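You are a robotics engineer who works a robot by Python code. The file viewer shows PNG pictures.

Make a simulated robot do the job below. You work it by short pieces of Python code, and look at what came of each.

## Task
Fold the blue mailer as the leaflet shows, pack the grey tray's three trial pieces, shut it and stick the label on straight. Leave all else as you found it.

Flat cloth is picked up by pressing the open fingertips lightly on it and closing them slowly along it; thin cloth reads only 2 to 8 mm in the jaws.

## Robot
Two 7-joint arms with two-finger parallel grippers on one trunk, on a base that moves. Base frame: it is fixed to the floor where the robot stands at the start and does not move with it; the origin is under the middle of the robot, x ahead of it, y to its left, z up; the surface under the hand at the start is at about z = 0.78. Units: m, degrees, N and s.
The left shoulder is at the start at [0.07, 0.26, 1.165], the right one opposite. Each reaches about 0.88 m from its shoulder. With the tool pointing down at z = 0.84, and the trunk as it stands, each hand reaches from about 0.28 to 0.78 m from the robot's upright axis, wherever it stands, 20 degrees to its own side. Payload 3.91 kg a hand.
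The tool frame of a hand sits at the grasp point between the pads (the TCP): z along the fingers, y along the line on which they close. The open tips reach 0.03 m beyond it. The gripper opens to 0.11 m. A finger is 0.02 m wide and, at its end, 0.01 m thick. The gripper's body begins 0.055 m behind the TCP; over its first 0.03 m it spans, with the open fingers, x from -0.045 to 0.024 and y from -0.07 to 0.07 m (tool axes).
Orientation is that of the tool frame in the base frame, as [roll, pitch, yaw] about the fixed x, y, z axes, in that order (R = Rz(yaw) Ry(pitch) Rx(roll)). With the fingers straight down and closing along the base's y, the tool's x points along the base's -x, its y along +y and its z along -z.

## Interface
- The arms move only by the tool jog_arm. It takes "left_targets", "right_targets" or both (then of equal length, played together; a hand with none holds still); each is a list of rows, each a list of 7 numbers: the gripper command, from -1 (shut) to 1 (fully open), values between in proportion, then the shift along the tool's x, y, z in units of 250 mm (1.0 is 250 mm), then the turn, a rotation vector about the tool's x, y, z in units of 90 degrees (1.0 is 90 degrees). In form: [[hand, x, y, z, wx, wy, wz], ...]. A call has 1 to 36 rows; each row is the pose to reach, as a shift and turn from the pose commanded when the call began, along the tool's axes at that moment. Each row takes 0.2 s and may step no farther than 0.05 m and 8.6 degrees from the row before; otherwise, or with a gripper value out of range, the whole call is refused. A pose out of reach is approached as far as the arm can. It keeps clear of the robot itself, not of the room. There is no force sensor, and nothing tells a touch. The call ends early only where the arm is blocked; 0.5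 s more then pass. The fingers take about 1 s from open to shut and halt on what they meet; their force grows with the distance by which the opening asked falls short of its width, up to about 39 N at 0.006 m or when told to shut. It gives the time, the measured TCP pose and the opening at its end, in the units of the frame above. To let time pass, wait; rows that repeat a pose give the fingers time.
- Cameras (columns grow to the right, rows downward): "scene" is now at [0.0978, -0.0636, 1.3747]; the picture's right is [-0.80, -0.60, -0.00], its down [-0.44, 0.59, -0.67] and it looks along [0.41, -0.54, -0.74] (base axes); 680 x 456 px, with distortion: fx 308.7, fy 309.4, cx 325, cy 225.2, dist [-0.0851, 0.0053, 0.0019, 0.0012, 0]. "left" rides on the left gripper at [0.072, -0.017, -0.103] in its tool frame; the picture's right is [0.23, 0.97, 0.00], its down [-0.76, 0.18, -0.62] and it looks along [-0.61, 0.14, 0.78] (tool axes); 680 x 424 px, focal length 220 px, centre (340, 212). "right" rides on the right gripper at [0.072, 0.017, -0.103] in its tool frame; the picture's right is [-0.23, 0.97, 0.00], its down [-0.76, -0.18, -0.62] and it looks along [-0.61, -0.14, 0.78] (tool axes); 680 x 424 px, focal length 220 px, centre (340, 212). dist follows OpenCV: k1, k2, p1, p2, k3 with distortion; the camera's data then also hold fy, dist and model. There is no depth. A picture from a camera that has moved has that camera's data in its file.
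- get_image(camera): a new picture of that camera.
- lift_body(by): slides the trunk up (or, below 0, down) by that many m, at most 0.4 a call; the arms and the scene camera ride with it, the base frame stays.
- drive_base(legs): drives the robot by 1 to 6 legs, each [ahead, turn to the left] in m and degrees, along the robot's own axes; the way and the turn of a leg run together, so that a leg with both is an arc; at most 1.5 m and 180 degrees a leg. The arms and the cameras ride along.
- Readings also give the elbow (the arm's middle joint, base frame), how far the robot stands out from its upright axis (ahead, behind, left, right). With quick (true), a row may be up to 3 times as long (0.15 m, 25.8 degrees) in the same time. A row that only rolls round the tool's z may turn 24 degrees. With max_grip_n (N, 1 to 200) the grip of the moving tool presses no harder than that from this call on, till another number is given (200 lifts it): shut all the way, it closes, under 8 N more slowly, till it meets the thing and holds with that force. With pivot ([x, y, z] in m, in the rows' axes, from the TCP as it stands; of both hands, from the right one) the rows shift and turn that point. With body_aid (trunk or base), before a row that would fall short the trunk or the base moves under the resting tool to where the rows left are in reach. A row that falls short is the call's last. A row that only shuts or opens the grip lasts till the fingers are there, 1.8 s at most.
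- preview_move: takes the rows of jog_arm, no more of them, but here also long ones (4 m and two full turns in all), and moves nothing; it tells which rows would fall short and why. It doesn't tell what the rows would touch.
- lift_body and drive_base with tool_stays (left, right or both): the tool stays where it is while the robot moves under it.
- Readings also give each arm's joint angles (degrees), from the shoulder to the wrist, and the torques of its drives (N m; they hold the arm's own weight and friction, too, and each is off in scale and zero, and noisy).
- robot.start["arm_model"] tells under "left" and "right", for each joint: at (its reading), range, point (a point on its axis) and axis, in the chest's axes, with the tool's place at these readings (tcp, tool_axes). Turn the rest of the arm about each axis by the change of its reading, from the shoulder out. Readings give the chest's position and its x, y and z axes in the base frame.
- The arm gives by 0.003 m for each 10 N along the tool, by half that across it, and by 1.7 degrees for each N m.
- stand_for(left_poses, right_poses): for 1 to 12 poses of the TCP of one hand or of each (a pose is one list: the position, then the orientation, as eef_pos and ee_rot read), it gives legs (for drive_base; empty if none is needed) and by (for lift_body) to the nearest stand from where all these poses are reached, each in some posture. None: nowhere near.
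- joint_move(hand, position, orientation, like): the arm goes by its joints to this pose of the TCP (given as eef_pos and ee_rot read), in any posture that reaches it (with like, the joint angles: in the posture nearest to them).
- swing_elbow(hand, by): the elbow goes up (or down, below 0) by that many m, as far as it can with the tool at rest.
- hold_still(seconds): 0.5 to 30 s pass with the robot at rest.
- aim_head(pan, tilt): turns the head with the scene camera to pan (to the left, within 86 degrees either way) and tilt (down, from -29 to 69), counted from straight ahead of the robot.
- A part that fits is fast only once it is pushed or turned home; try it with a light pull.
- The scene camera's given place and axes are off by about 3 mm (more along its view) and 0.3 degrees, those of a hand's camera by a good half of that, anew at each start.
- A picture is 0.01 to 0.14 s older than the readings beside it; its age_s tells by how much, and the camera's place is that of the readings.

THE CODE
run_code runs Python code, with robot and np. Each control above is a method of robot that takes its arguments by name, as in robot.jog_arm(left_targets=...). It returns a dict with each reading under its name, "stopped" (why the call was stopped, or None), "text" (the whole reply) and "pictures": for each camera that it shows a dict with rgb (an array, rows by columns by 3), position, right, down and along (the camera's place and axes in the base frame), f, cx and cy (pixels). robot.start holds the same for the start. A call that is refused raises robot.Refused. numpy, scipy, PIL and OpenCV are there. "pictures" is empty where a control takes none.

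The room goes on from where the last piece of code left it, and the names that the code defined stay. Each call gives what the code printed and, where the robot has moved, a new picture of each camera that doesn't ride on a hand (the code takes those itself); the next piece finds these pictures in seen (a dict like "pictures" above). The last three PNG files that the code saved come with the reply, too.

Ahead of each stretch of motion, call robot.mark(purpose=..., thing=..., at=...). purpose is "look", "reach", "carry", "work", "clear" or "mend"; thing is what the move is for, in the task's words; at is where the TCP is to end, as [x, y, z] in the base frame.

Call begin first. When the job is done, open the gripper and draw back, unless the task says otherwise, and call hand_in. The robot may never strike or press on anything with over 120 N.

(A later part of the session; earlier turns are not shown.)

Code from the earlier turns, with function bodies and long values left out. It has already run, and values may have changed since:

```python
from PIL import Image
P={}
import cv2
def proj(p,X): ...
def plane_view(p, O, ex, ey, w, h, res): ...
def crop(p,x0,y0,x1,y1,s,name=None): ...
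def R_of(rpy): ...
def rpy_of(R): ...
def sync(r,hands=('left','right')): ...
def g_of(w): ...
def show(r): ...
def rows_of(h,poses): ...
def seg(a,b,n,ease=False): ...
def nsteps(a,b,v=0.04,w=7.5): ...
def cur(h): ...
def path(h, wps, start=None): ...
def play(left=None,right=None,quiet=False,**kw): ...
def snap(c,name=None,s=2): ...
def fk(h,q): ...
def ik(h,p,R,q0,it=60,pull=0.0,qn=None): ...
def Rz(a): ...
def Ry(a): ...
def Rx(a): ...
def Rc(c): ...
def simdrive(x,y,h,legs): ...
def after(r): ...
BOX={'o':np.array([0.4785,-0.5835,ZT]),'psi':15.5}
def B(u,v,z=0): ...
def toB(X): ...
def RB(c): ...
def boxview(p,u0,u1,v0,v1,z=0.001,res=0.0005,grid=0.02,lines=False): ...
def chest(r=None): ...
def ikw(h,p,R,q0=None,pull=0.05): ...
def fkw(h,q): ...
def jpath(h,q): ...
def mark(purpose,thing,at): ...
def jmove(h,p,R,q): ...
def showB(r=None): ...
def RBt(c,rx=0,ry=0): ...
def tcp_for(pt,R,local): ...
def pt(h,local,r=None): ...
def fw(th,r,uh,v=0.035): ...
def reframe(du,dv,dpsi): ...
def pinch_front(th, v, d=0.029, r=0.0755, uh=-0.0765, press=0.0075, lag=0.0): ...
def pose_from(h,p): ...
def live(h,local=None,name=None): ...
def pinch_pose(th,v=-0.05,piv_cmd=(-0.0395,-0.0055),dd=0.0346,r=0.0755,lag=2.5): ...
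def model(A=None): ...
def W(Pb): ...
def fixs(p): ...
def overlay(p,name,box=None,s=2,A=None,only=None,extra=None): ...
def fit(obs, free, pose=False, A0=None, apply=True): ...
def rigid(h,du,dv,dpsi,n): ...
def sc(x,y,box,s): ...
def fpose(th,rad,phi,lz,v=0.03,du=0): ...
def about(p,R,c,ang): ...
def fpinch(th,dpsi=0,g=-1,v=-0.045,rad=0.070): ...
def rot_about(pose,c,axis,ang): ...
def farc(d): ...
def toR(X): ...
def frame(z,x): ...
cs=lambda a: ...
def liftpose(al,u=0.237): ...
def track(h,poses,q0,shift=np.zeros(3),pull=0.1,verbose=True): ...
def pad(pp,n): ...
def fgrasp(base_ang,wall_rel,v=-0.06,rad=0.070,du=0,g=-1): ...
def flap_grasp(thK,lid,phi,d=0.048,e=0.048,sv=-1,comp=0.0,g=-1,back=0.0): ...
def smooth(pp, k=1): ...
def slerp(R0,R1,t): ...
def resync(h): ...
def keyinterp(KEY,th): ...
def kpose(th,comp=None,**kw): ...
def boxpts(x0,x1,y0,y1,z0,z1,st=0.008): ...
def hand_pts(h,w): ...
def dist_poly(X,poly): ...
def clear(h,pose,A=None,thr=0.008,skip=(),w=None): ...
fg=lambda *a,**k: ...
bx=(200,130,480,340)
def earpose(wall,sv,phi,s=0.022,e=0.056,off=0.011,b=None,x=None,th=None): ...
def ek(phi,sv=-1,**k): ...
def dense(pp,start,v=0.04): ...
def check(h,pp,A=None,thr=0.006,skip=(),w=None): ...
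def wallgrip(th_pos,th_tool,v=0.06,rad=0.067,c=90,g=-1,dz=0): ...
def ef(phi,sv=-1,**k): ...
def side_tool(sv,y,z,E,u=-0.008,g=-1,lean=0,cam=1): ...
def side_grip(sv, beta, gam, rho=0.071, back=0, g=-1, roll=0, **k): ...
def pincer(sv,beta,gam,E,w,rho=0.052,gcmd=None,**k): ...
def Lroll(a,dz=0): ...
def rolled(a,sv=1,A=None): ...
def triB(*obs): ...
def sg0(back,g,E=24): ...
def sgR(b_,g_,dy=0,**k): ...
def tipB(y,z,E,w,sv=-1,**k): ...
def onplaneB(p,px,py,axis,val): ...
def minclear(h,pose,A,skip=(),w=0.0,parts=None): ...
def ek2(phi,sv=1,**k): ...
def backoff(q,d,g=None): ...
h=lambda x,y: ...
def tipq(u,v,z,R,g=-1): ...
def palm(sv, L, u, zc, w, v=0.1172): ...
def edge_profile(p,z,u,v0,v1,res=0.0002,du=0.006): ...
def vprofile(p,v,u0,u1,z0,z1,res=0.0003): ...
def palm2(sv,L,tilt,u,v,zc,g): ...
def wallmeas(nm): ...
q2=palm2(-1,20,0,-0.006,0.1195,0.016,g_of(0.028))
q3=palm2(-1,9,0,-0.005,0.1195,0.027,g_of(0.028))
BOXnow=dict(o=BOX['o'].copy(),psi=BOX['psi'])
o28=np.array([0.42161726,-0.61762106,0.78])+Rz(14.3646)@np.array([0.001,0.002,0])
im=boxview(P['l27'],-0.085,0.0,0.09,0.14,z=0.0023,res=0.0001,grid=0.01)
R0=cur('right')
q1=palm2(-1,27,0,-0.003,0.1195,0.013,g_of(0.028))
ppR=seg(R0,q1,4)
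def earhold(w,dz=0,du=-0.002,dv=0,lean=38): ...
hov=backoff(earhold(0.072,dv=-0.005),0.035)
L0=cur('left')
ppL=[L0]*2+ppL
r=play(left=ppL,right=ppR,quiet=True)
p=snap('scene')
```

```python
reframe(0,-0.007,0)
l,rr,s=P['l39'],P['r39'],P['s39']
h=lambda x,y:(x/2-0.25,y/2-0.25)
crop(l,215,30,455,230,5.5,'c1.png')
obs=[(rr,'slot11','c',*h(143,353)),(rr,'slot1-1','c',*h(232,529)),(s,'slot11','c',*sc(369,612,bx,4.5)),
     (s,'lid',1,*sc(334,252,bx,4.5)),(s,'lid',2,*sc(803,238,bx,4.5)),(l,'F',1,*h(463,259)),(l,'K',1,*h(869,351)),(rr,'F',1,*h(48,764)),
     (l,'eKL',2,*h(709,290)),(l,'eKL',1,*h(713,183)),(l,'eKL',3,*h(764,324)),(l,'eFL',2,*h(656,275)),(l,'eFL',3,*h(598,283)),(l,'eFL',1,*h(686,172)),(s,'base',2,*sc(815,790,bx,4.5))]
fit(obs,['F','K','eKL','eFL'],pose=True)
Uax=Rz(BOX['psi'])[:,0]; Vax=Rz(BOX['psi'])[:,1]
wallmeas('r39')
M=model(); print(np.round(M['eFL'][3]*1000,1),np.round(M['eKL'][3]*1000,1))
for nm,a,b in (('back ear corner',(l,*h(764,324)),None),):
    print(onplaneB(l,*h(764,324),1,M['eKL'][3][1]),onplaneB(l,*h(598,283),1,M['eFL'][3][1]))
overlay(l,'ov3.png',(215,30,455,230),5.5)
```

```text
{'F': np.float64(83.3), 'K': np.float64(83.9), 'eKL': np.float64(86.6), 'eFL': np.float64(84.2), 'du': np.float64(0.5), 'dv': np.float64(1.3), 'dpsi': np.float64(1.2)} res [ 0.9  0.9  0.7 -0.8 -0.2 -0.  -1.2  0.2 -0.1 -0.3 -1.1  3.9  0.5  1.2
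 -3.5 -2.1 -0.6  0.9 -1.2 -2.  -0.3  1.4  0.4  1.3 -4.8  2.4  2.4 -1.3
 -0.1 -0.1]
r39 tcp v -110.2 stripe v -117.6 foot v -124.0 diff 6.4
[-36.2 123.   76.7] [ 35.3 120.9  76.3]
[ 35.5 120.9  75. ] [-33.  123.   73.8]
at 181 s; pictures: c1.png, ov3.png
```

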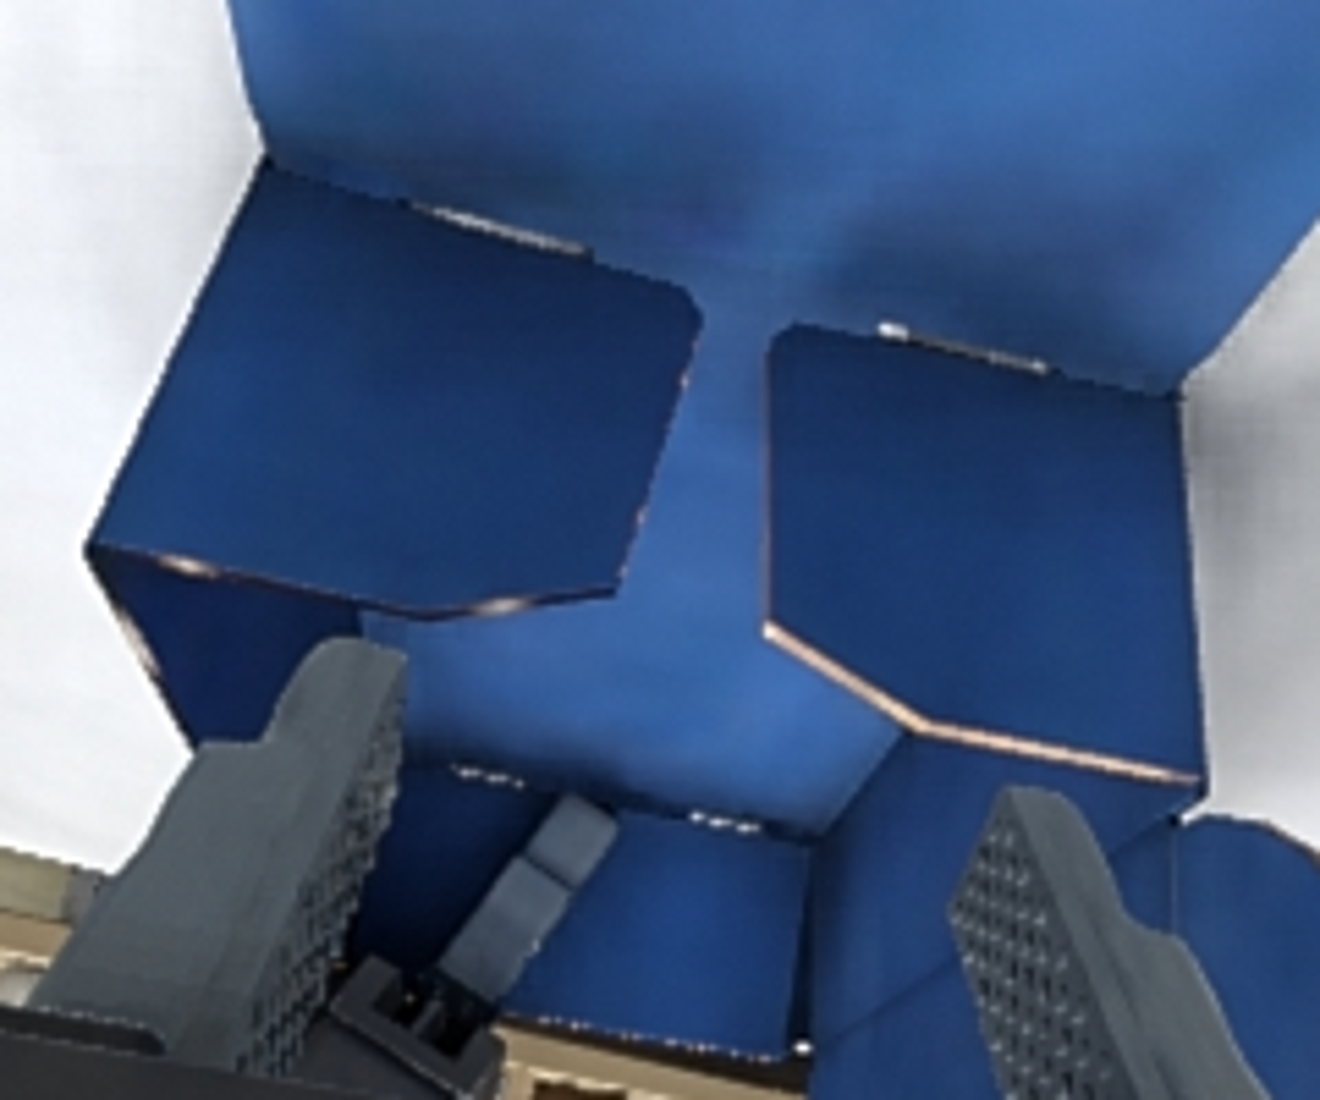

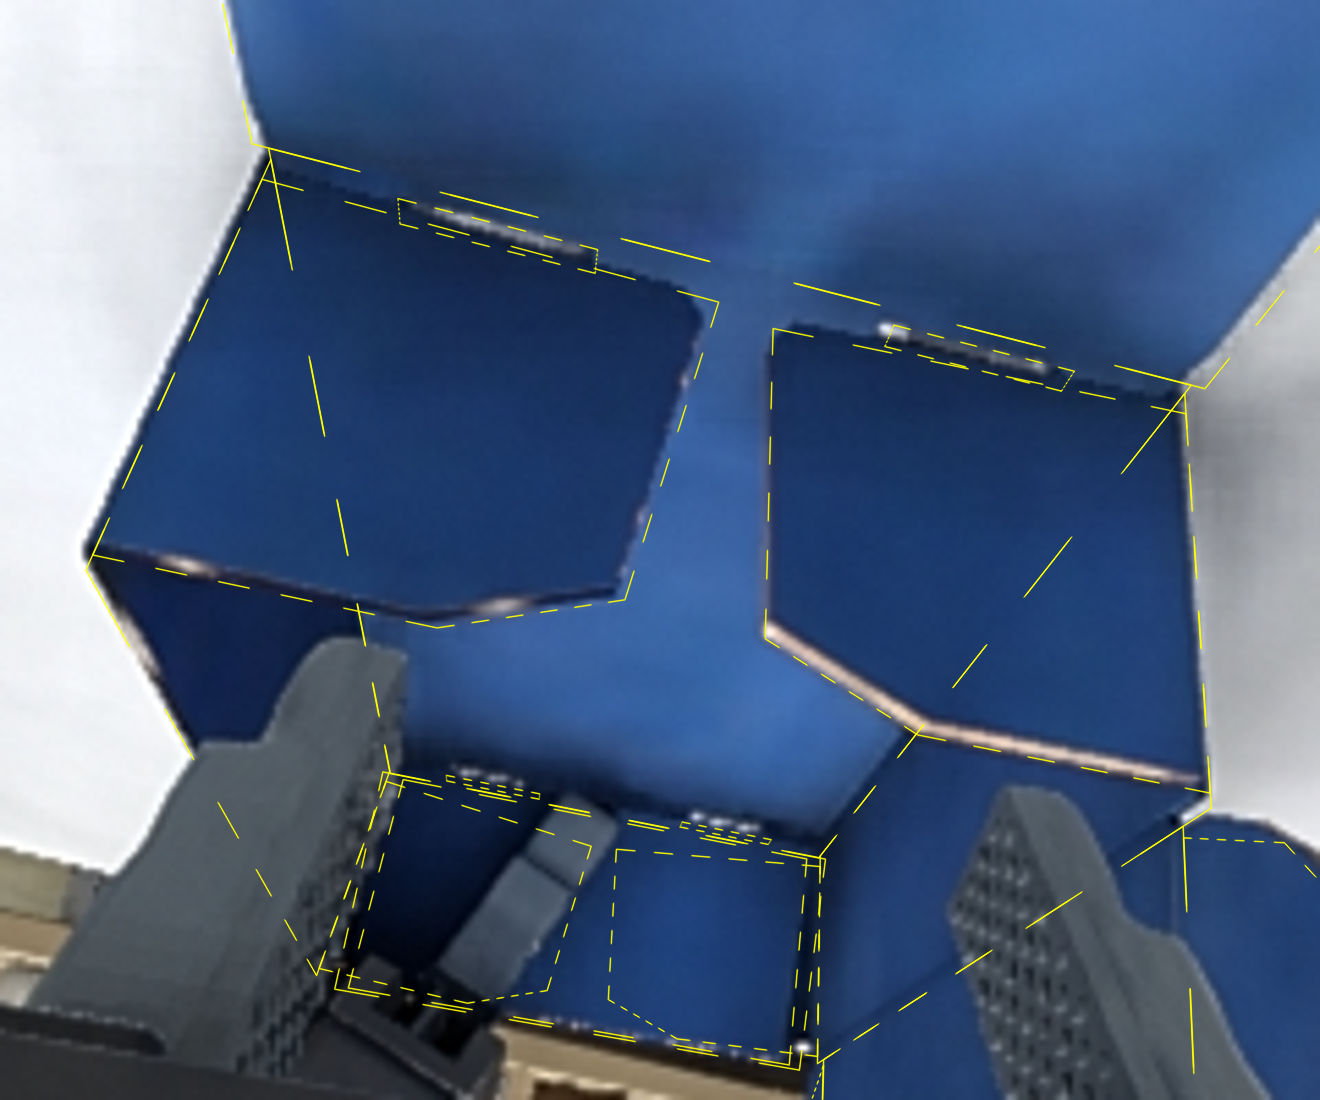

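```python
p=P['r39']
for u in (0.0,0.02,0.04,0.06):
    vs2,im2=edge_profile(p,0.0,u,-0.135,-0.105,du=0.004); bl=im2[:,2]/np.maximum(im2[:,0],1); j=np.argmax(bl>1.5)
    vs,im=edge_profile(p,0.079,u-0.02,-0.13,-0.095,du=0.004); i=np.argmax(np.where(im[:,0]>im[:,2]*1.08,im[:,0],0))
    print(u,round(vs2[j]*1000,1),round(vs[i]*1000,1))
wp=[earhold(0.072,dz=0.008,du=0,dv=0.0025)+(0.02,),earhold(0.072,dz=-0.002,du=0,dv=0.002)+(0.006,),earhold(0.066,dz=-0.0055,du=0,dv=0.002)+(0.006,),earhold(0.060,dz=-0.008,du=0,dv=0.002)+(0.006,)]
pp=path('left',wp); print(len(pp))
mark('work','left ears of the blue mailer',pp[-1][0])
r=play(left=pp,max_grip_n=20,quiet=True); print(r['time_s'],r['left_width'],r['left_joint torques'])
live('right',local=[-0.01,0,0.03],name='r40'); live('left',local=[0,0,0.03],name='l40')
p=snap('scene'); P['s40']=p
overlay(P['r40'],'ov2.png'); overlay(P['l40'],'ov3.png',(215,30,455,230),5.5); overlay(p,'ov.png',bx,4.5)
```

```text
0.0 -131.4 -130.0
0.02 -124.2 -117.6
0.04 -124.2 -117.6
0.06 -124.0 -117.6
6
183.4 0.0598 [19.89, 2.27, 5.7, 2.36, -0.23, 0.24, 0.1]
  live right tcp [ -18.6 -110.6   43.7] err [-0.3  2.8 -1.1] [0.4 0.1 0.3] ('pt', array([ -15.3, -110.4,   12.3]))
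  live left tcp [  2.5 140.8  95.7] err [2.5 0.9 3.9] [-0.7  0.1  0.5] ('pt', array([  2.6, 122.1,  72.3]))
at 183 s; pictures: scene, ov2.png, ov3.png, ov.png
```

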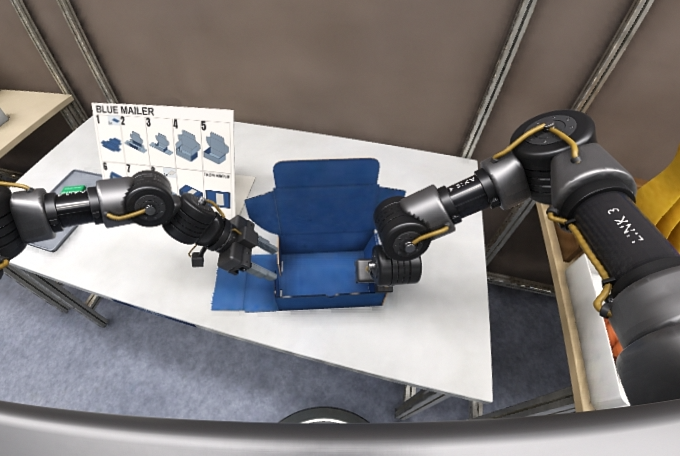

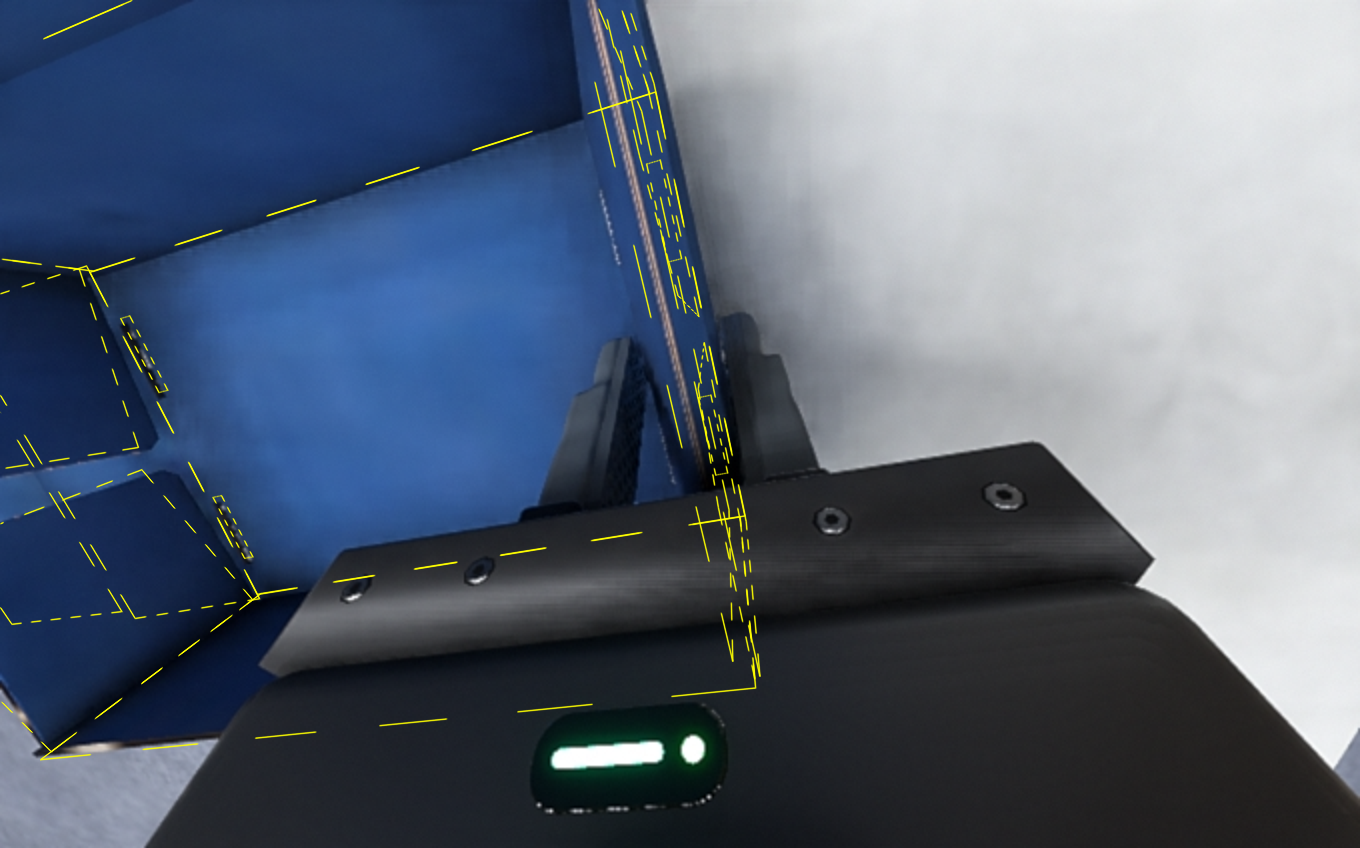

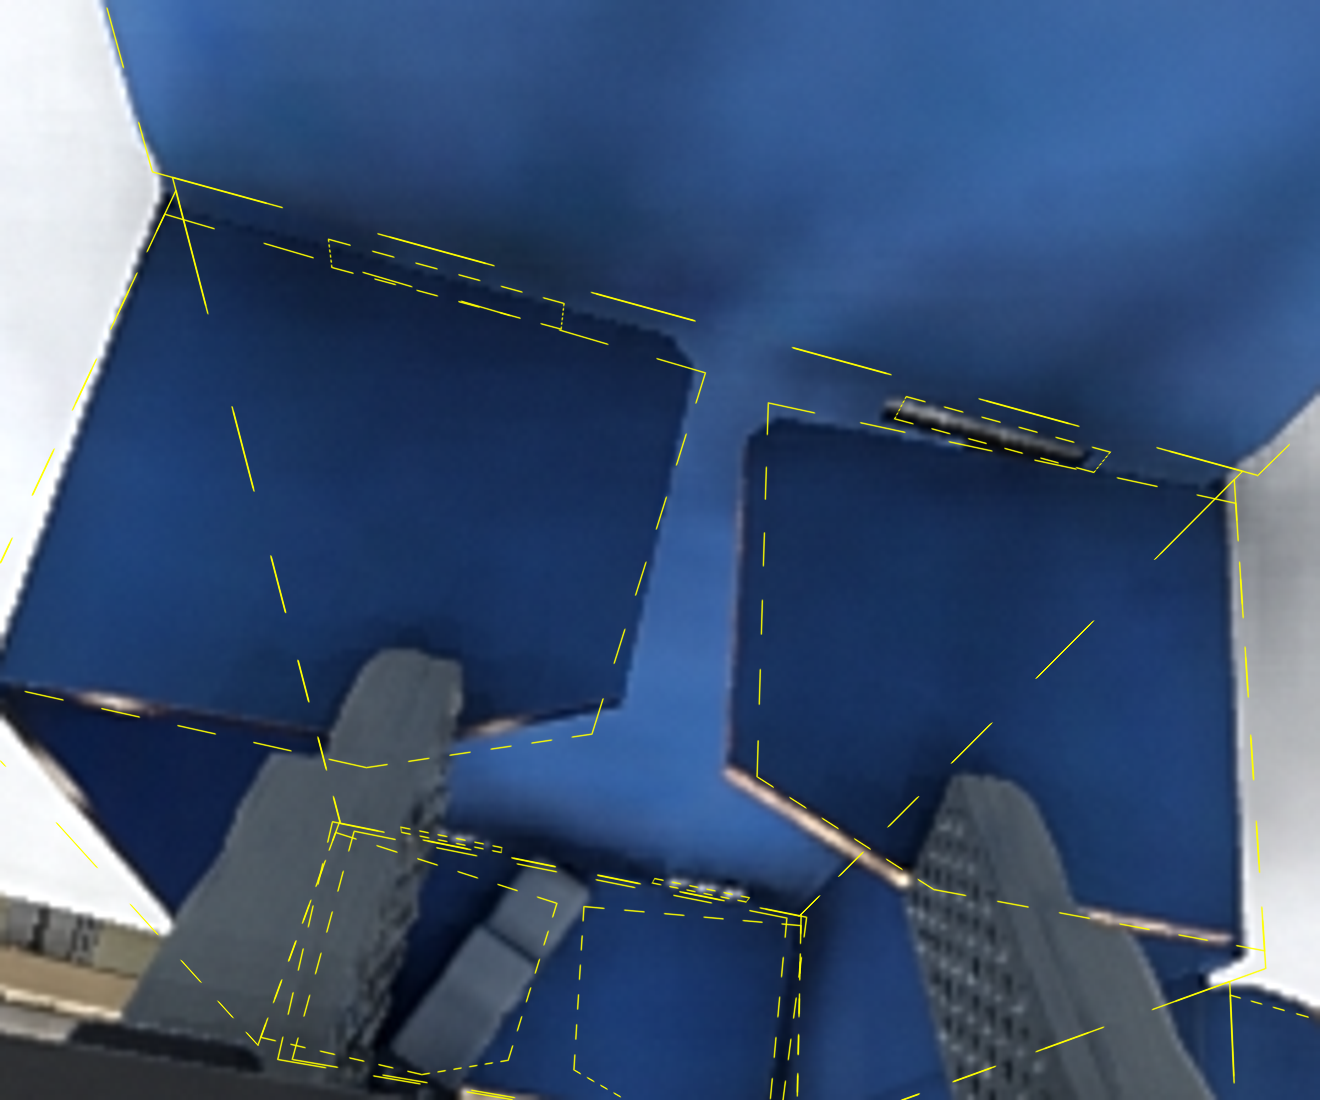

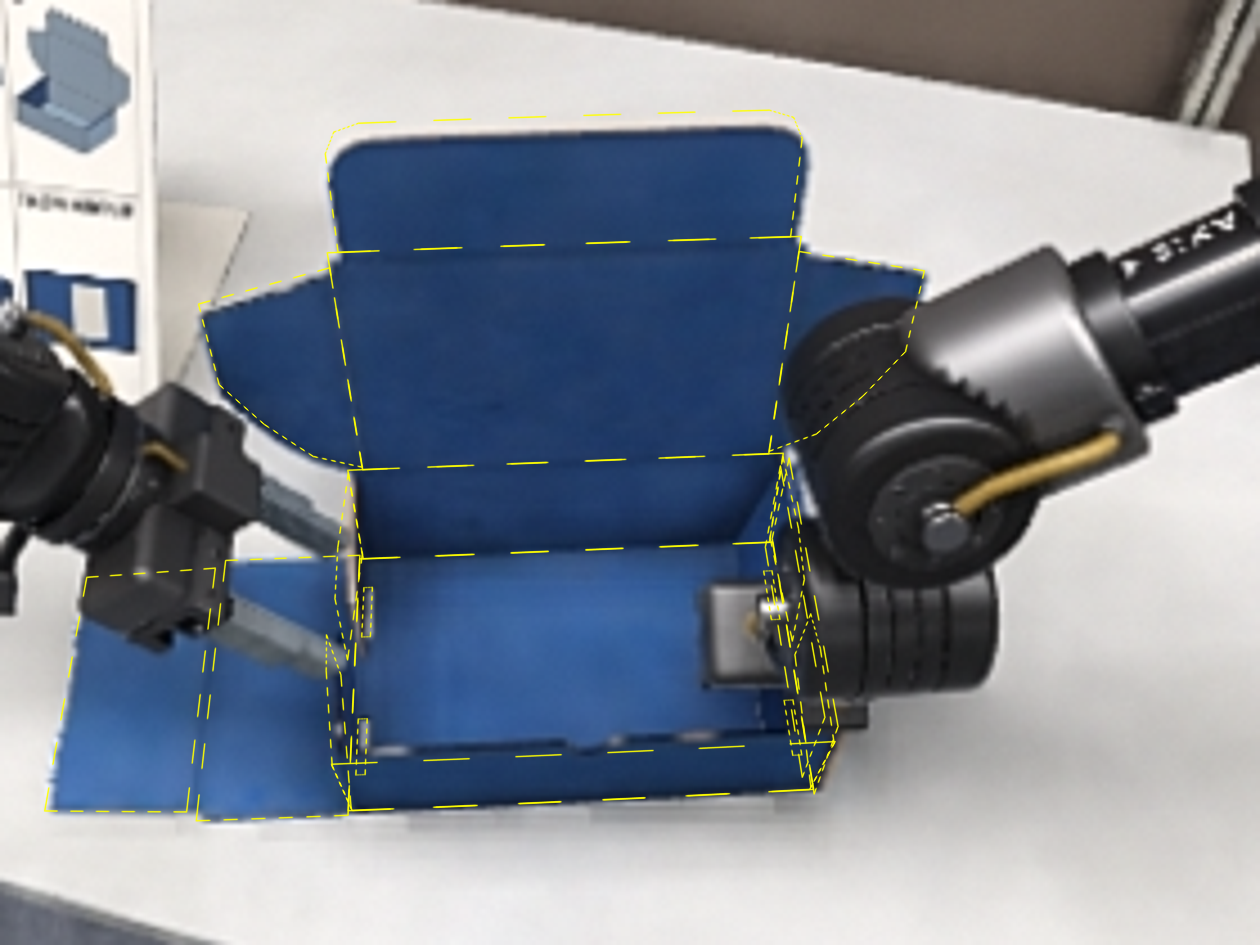

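```python
R0=cur('right'); tip0=toB(R0[0]+0.03*R0[1][:,2]); print(np.round(tip0*1000,1))
qa=palm2(-1,27.5,4.5,tip0[0]+0.001,0.1245,0.0135,g_of(0.009))
pp=seg(R0,qa,4)+[(qa[0],qa[1],-1)]
mark('mend','right side wall of the blue mailer',qa[0])
r=play(right=pp,max_grip_n=16,quiet=True); print(r['time_s'],r['right_width'],r['right_joint torques'])
live('right',local=[-0.01,0,0.03]); P['l41']=snap('left'); P['r41']=snap('right'); wallmeas('r41')
if r['right_width']<0.0135:
    q=(qa[0]+[0,0,-0.020],qa[1],-1)
    r=play(right=seg(cur('right'),q,3),max_grip_n=12,quiet=True); print(r['time_s'],r['right_width'],r['right_joint torques'])
live('right',local=[-0.01,0,0.03],name='r42'); P['l42']=snap('left'); wallmeas('r42')
def footview(names,box=(290,165,370,225),s=9,name='c1.png'):
    w,h_=int((box[2]-box[0])*s),int((box[3]-box[1])*s); n=len(names); cols=min(n,2); rows=(n+1)//2
    im=Image.new('RGB',(w*cols,h_*rows))
    for i,nm in enumerate(names):
        a=np.array(crop(P[nm],*box,s)).astype(float); im.paste(Image.fromarray(np.clip((a/255)**0.6*255*1.15,0,255).astype(np.uint8)),(w*(i%2),h_*(i//2)))
    im.save(name)
footview(['l40','l41','l42'])
```

```text
[  -5.8 -113.7   17.5]
185.2 0.0103 [23.26, 0.41, 5.15, 0.93, -0.52, -0.65, -0.28]
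  live right tcp [ -17.4 -119.    46.8] err [-0.   3.4  1.5] [1.5 0.2 0.5] ('pt', array([ -14.1, -120.6,   15.4]))
r41 tcp v -119.0 stripe v -115.0 foot v -123.6 diff 8.6
186.1 0.0106 [6.0, -1.21, -1.84, 0.17, 0.64, 1.71, -0.42]
  live right tcp [ -19.1 -118.9   39.7] err [-1.7  3.5 14.4] [2.2 0.9 0.5] ('pt', array([ -16.1, -120.1,    8.2]))
r42 tcp v -118.9 stripe v -115.6 foot v -123.2 diff 7.6
at 186 s; pictures: scene, r42.png, c1.png
```

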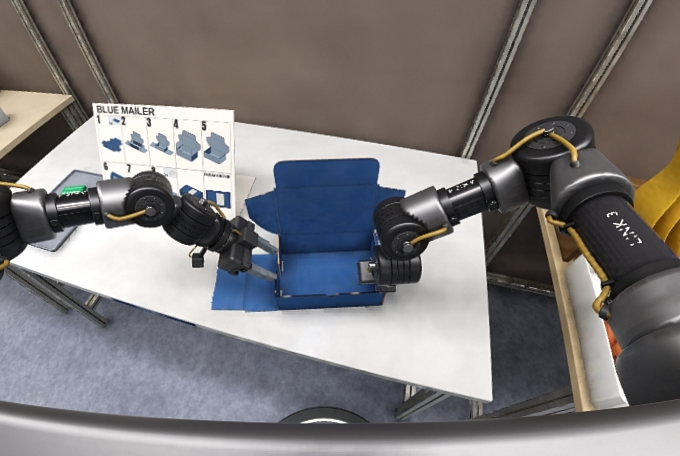

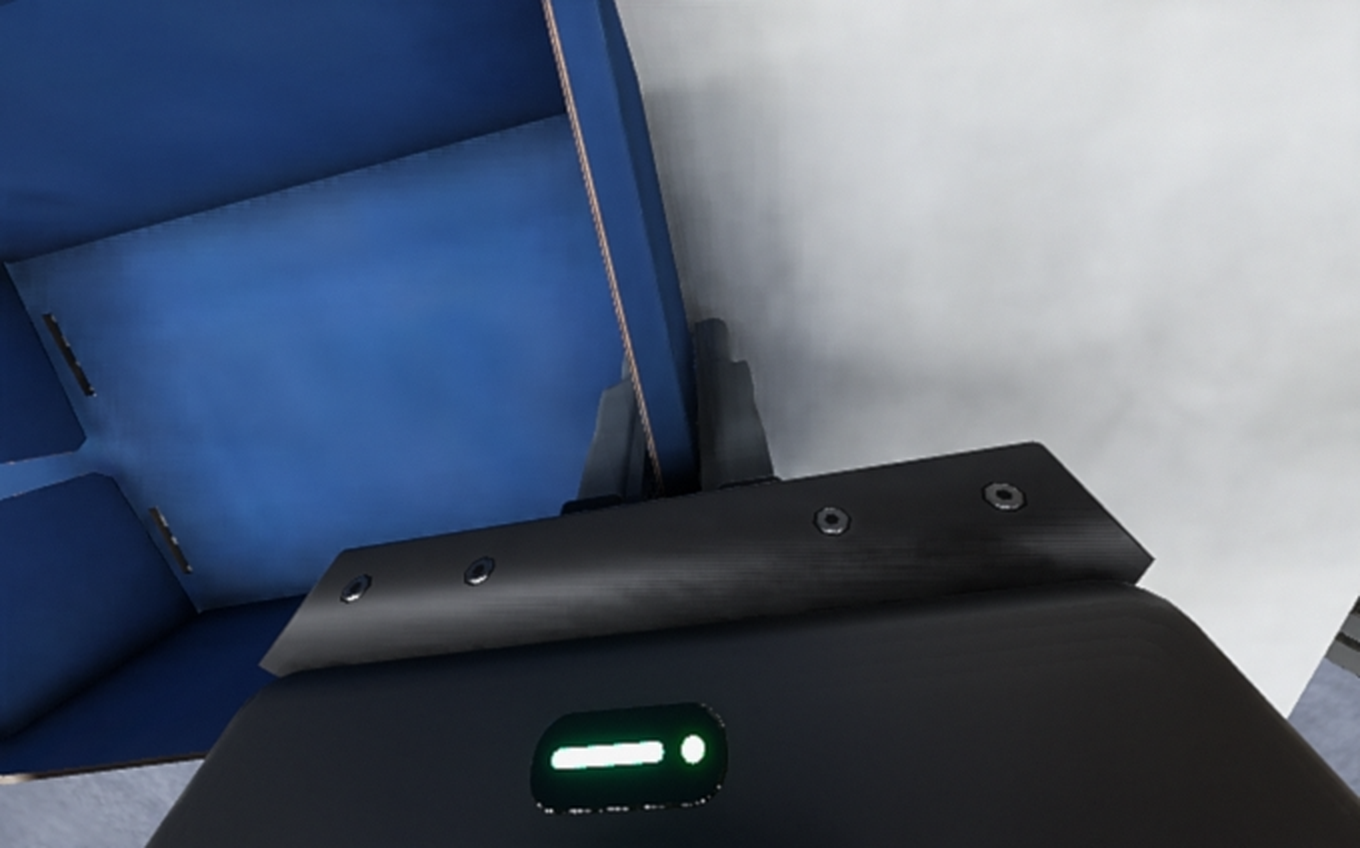

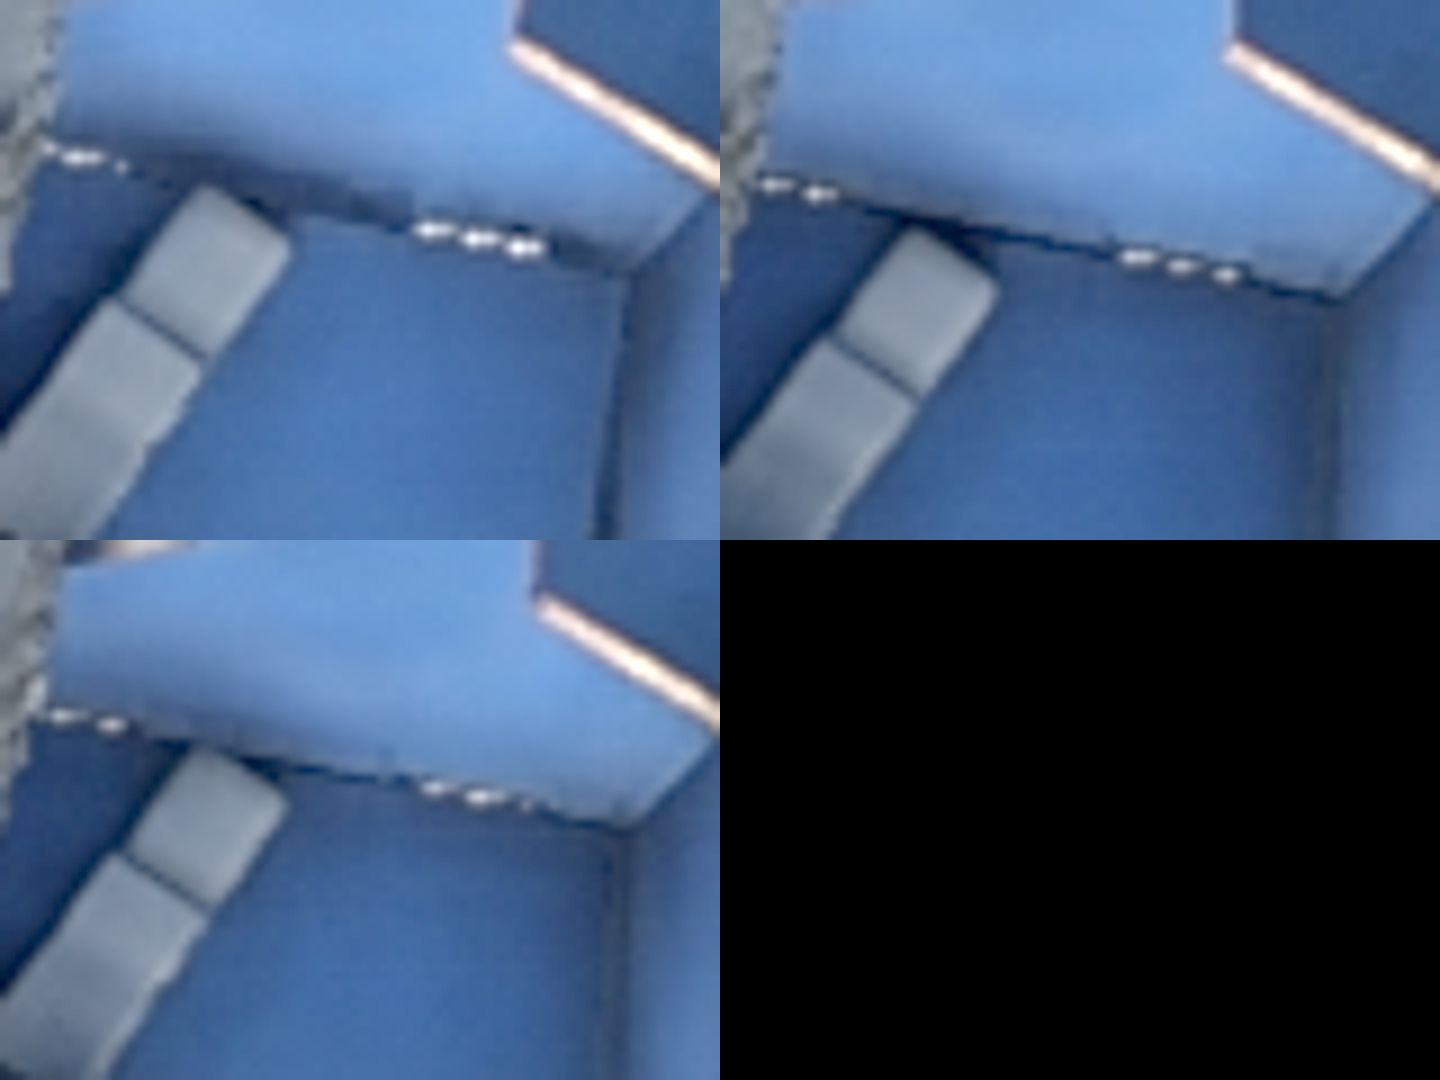

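```python
R0=cur('right'); x,Rl=pose_from('right',snap('right'))
piv_local=Rl.T@(B(-0.065,-0.119,0.078)-x); piv=R0[0]+R0[1]@piv_local
pp=[]
for t in (1/3,2/3,1):
    q=rot_about(R0,piv,Uax,-6*t); pp.append((q[0]+[0,0,-0.003*t],q[1],g_of(0.0095+0.0085*t)))
print([np.round(toB(q[0]+0.03*q[1][:,2])*1000,1) for q in pp],minclear('right',(x+pp[-1][0]-R0[0],pp[-1][1]@R0[1].T@Rl,0),{'F':87.5},skip=('iR','oR','eFR','eKR','base'),w=0.018,parts=('body',)))
r=play(right=pp,max_grip_n=200,quiet=True); print(r['time_s'],r['right_width'],r['right_joint torques'])
live('right',local=[-0.01,0,0.03],name='r43'); P['l43']=snap('left'); wallmeas('r43')
footview(['l42','l43'])
```

```text
[array([  -4.8, -126.8,   -2.7]), array([  -4.8, -129. ,   -3.5]), array([  -4.8, -131.2,   -4.1])] (np.float64(4.856700196752794e-05), 'body/F')
187.6 0.0186 [7.61, 0.11, -3.23, -1.43, 0.07, 0.07, 0.38]
  live right tcp [ -20.3 -119.8   36.7] err [-2.9  6.5 14. ] [2.3 2.4 1.6] ('pt', array([ -18. , -124.2,    5.4]))
r43 tcp v -119.8 stripe v -130.0 foot v -128.0 diff -2.0
at 188 s; pictures: scene, r43.png, c1.png
```

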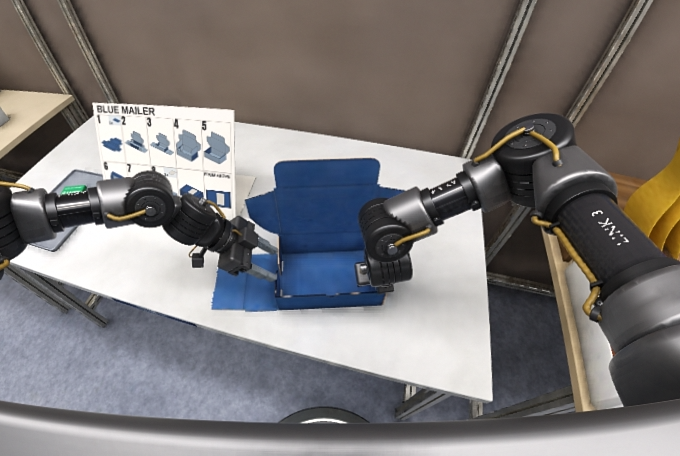

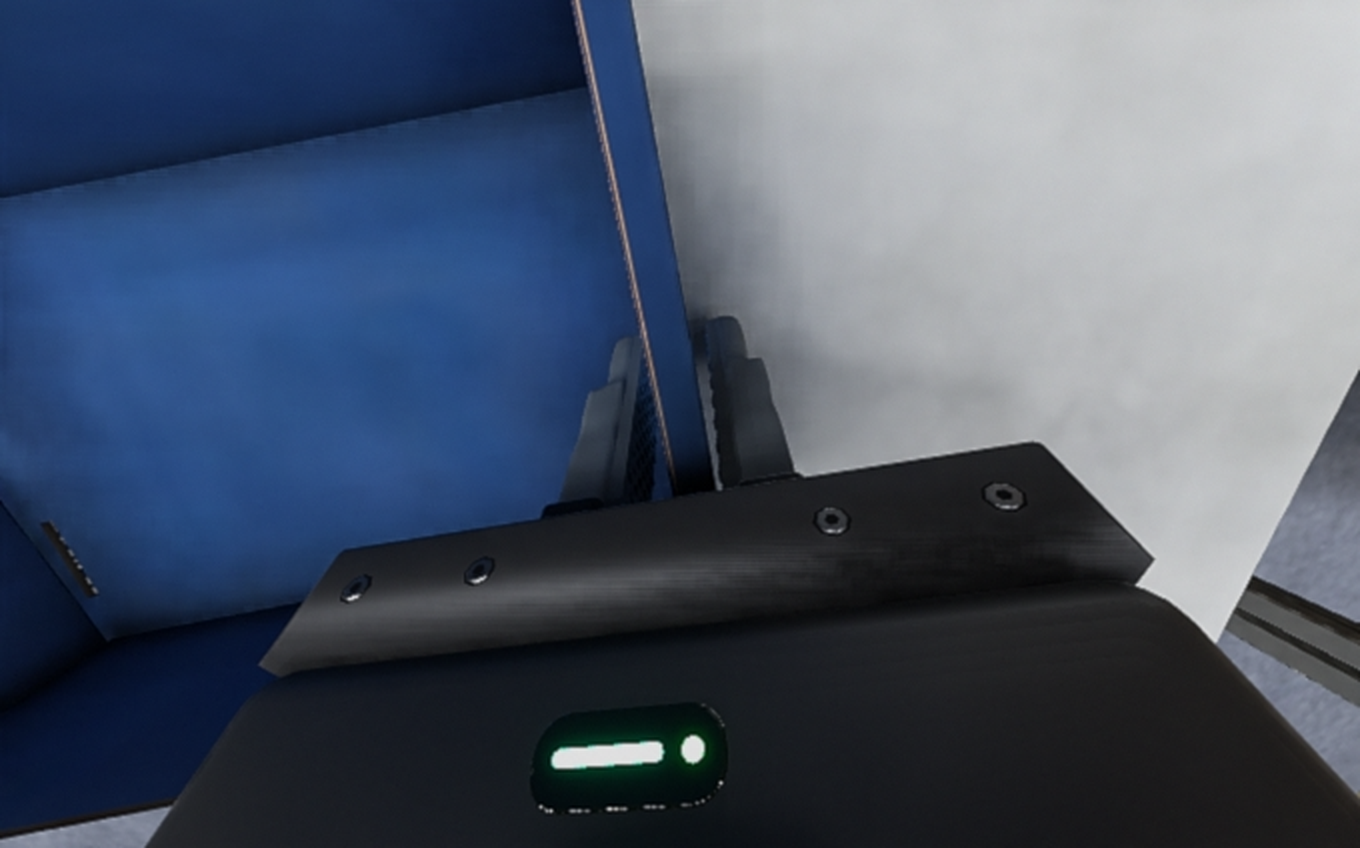

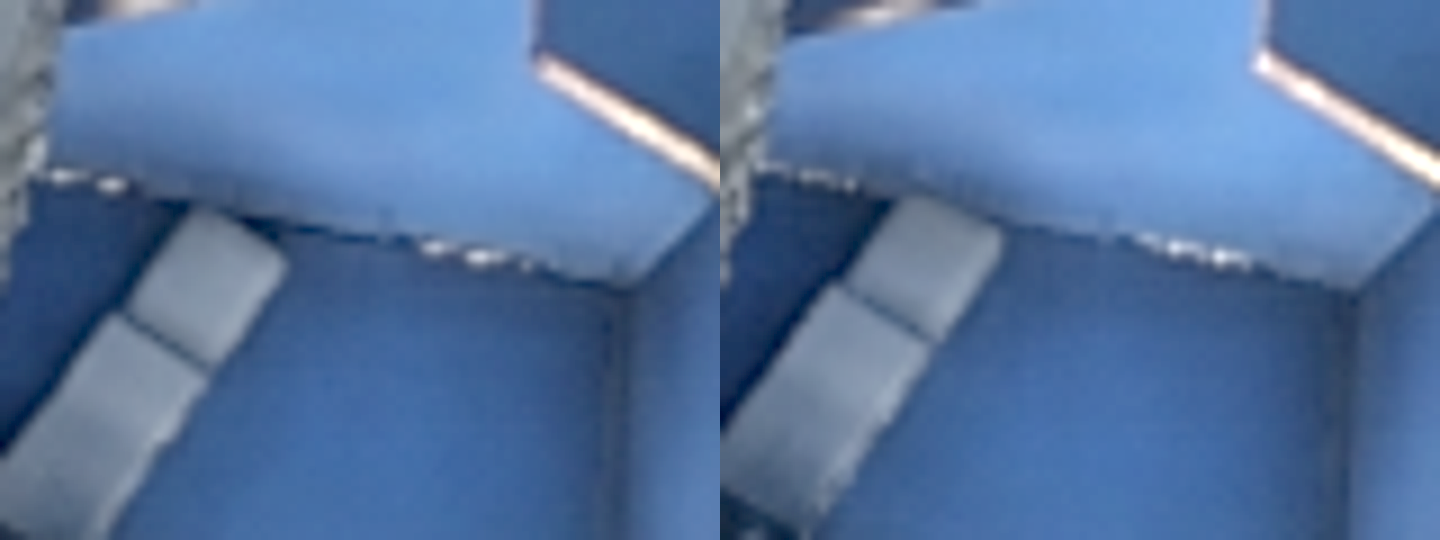

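```python
def stripe_amt(nm,u0=0.024,u1=0.056):
    p=P[nm]; a=(p['rgb'].astype(float)/255)**2.2
    us=np.linspace(u0,u1,60); zs=np.arange(-0.012,0.016,0.0004)
    X=np.array([[B(u,-0.114,z) for z in zs] for u in us]); uv=proj(p,X).astype(np.float32)
    im=cv2.remap(a.astype(np.float32),uv[...,0],uv[...,1],cv2.INTER_LINEAR)
    ex=np.clip(im[...,0]-0.13*im[...,2],0,None).mean(0)
    Xw=np.array([[B(u,-0.114,z) for z in zs] for u in np.linspace(0.060,0.068,10)]); uv=proj(p,Xw).astype(np.float32)
    ref=cv2.remap(a.astype(np.float32),uv[...,0],uv[...,1],cv2.INTER_LINEAR).mean(0)
    print(nm,'amount',round(ex.sum()*0.4/ref[-10:,2].mean(),3),'at z',round((ex*zs).sum()/ex.sum()*1000,1),'ref',np.round(ref[::5,2]*1000).astype(int))
for nm in ('l39','l40','l41','l42','l43'): stripe_amt(nm)
for k in range(3):
    P['l43_%d'%k]=snap('left'); stripe_amt('l43_%d'%k)
footview(['l41','l42','l43','l43_0'],box=(325,180,365,205),s=18)
p=snap('scene'); P['s43']=p
im=np.array(crop(p,335,240,405,315,14)).astype(float); Image.fromarray(np.clip((im/255)**0.7*255*1.1,0,255).astype(np.uint8)).save('c2.png')
footview(['l43'],box=(255,175,375,255),s=10,name='c3.png')
```

```text
l39 amount 4.334 at z -2.1 ref [162 134  92  57  39  30  40  66  77  80  79  85  88  92]
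l40 amount 5.357 at z 0.6 ref [198 171 136  99  54  27  23  27  46  53  60  62  66  68]
l41 amount 4.997 at z 6.3 ref [253 233 214 199 176 143 117 101  82  52  15  20  22  22]
l42 amount 4.121 at z 1.2 ref [226 200 178 148 118 101  80  40  17  21  22  23  23  26]
l43 amount 6.173 at z -0.0 ref [249 225 195 156 124 111  83  39  23  21  22  23  25  28]
l43_0 amount 5.995 at z -0.0 ref [238 215 187 150 118 105  79  36  21  20  22  22  24  27]
l43_1 amount 6.246 at z -0.0 ref [245 219 187 150 120 107  83  38  22  21  22  22  24  26]
l43_2 amount 6.341 at z 0.0 ref [173 154 133 107  86  74  55  25  14  14  15  15  16  17]
at 188 s; pictures: c1.png, c2.png, c3.png
```

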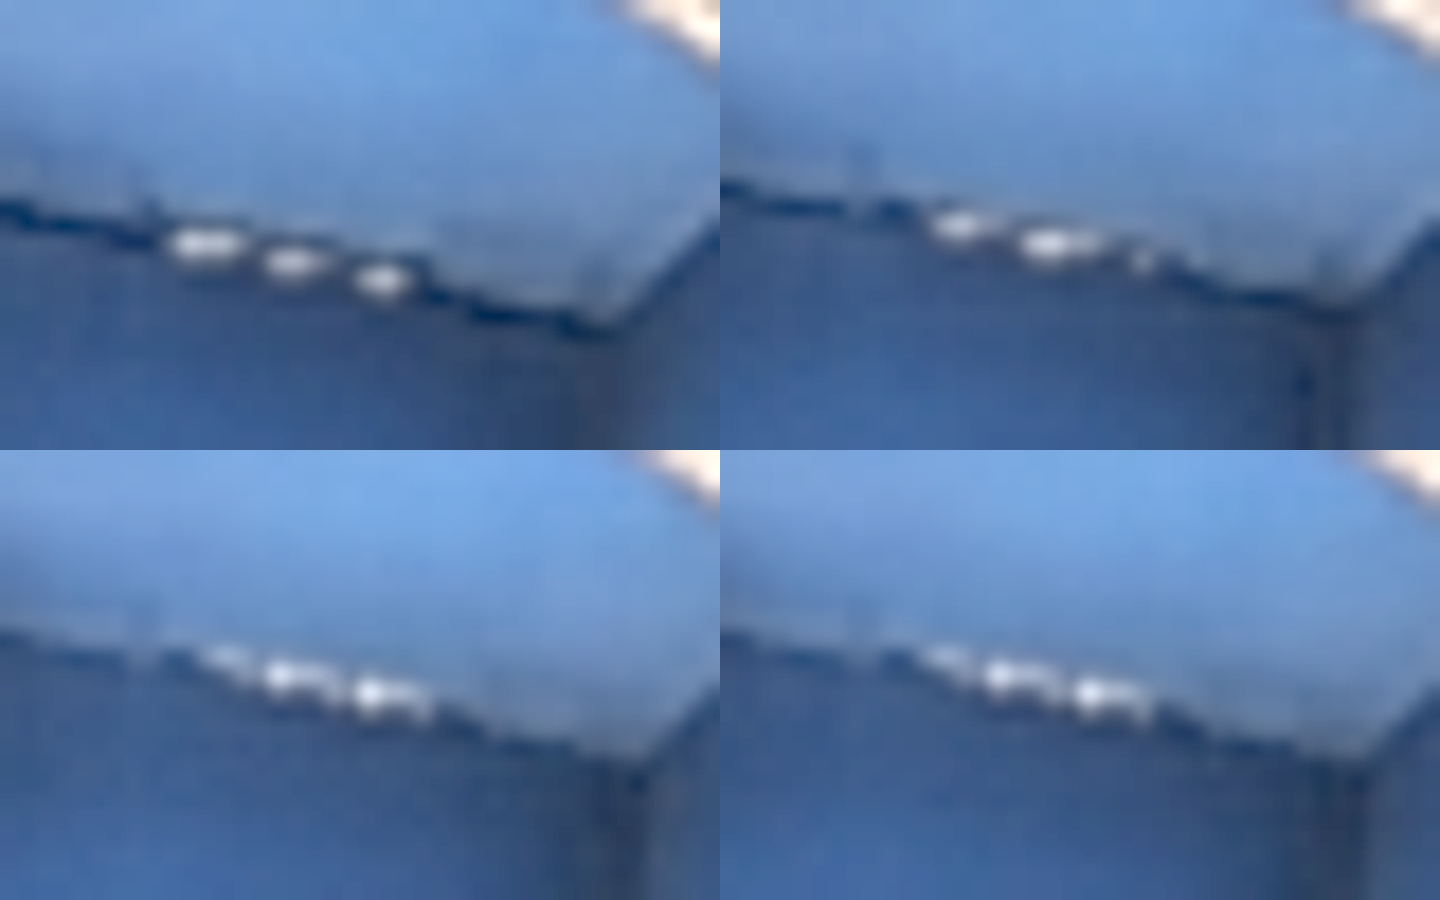

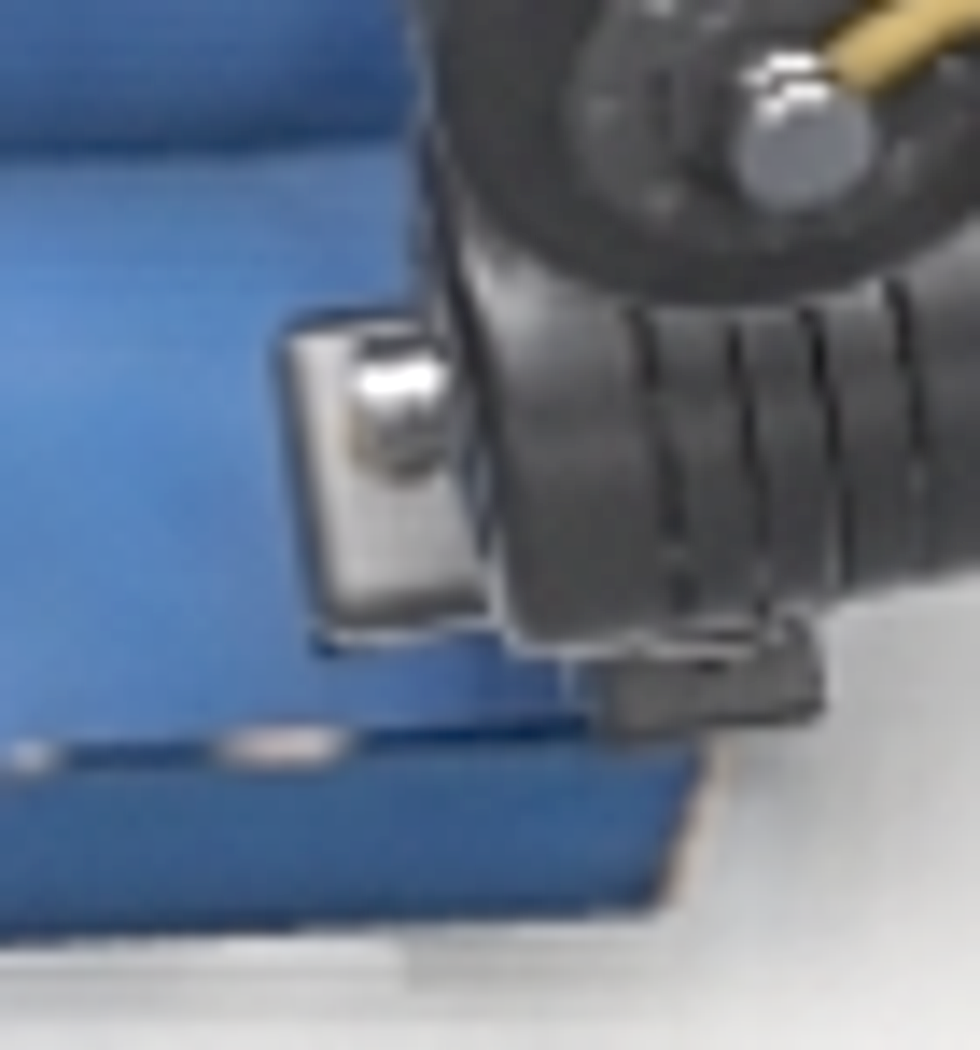

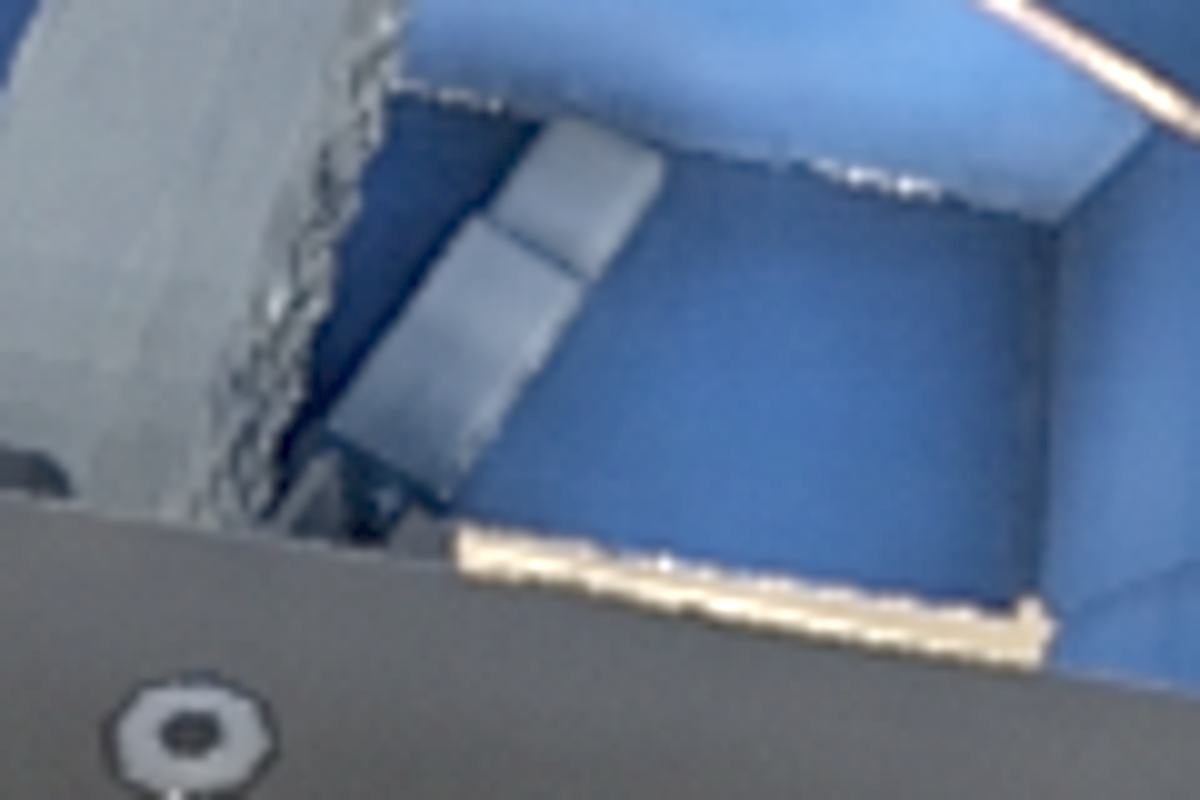

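```python
def wallrect(nm,v,u0=-0.03,u1=0.09,z0=-0.012,z1=0.092,res=0.00018):
    p=P[nm]; Rb=Rz(BOX['psi'])
    im=plane_view(p,B(u0,v,z1),Rb[:,0],[0,0,-1],u1-u0,z1-z0,res).copy()
    im=np.clip((im/255.)**0.6*255*1.15,0,255).astype(np.uint8)
    for z in np.arange(-0.01,z1,0.005):
        r_=int(round((z1-z)/res)); cv2.line(im,(0,r_),(14,r_),(255,0,0),1); cv2.putText(im,'%d'%round(z*1000),(16,r_+4),0,0.4,(255,0,0),1)
    return im
a=np.hstack([wallrect('l42',-0.1145),wallrect('l43',-0.1145)]); b=np.hstack([wallrect('l41',-0.1145),wallrect('l39',-0.104)])
Image.fromarray(np.vstack([a,b])).save('c1.png')
print([k for k in P if k[0] in 'lr'])
```

```text
['left', 'right', 'l2', 'r2', 'l4', 'l5', 'r5', 'r6', 'r7', 'r8', 'r9', 'l9', 'last_right', 'last_left', 'r10', 'r11', 'r12', 'r13', 'r14', 'r15', 'r16', 'r17', 'r18', 'l20', 'r21', 'r22', 'r23', 'r24', 'r25', 'l25', 'r26', 'l26', 'r27', 'l27', 'r28', 'l28', 'r29', 'r30', 'r31', 'l31', 'r32', 'r33', 'r34', 'r35', 'l35', 'r36', 'l36', 'l37', 'r38', 'l38', 'r39', 'l39', 'r40', 'l40', 'l41', 'r41', 'r42', 'l42', 'r43', 'l43', 'l43_0', 'l43_1', 'l43_2']
at 188 s; pictures: c1.png
```

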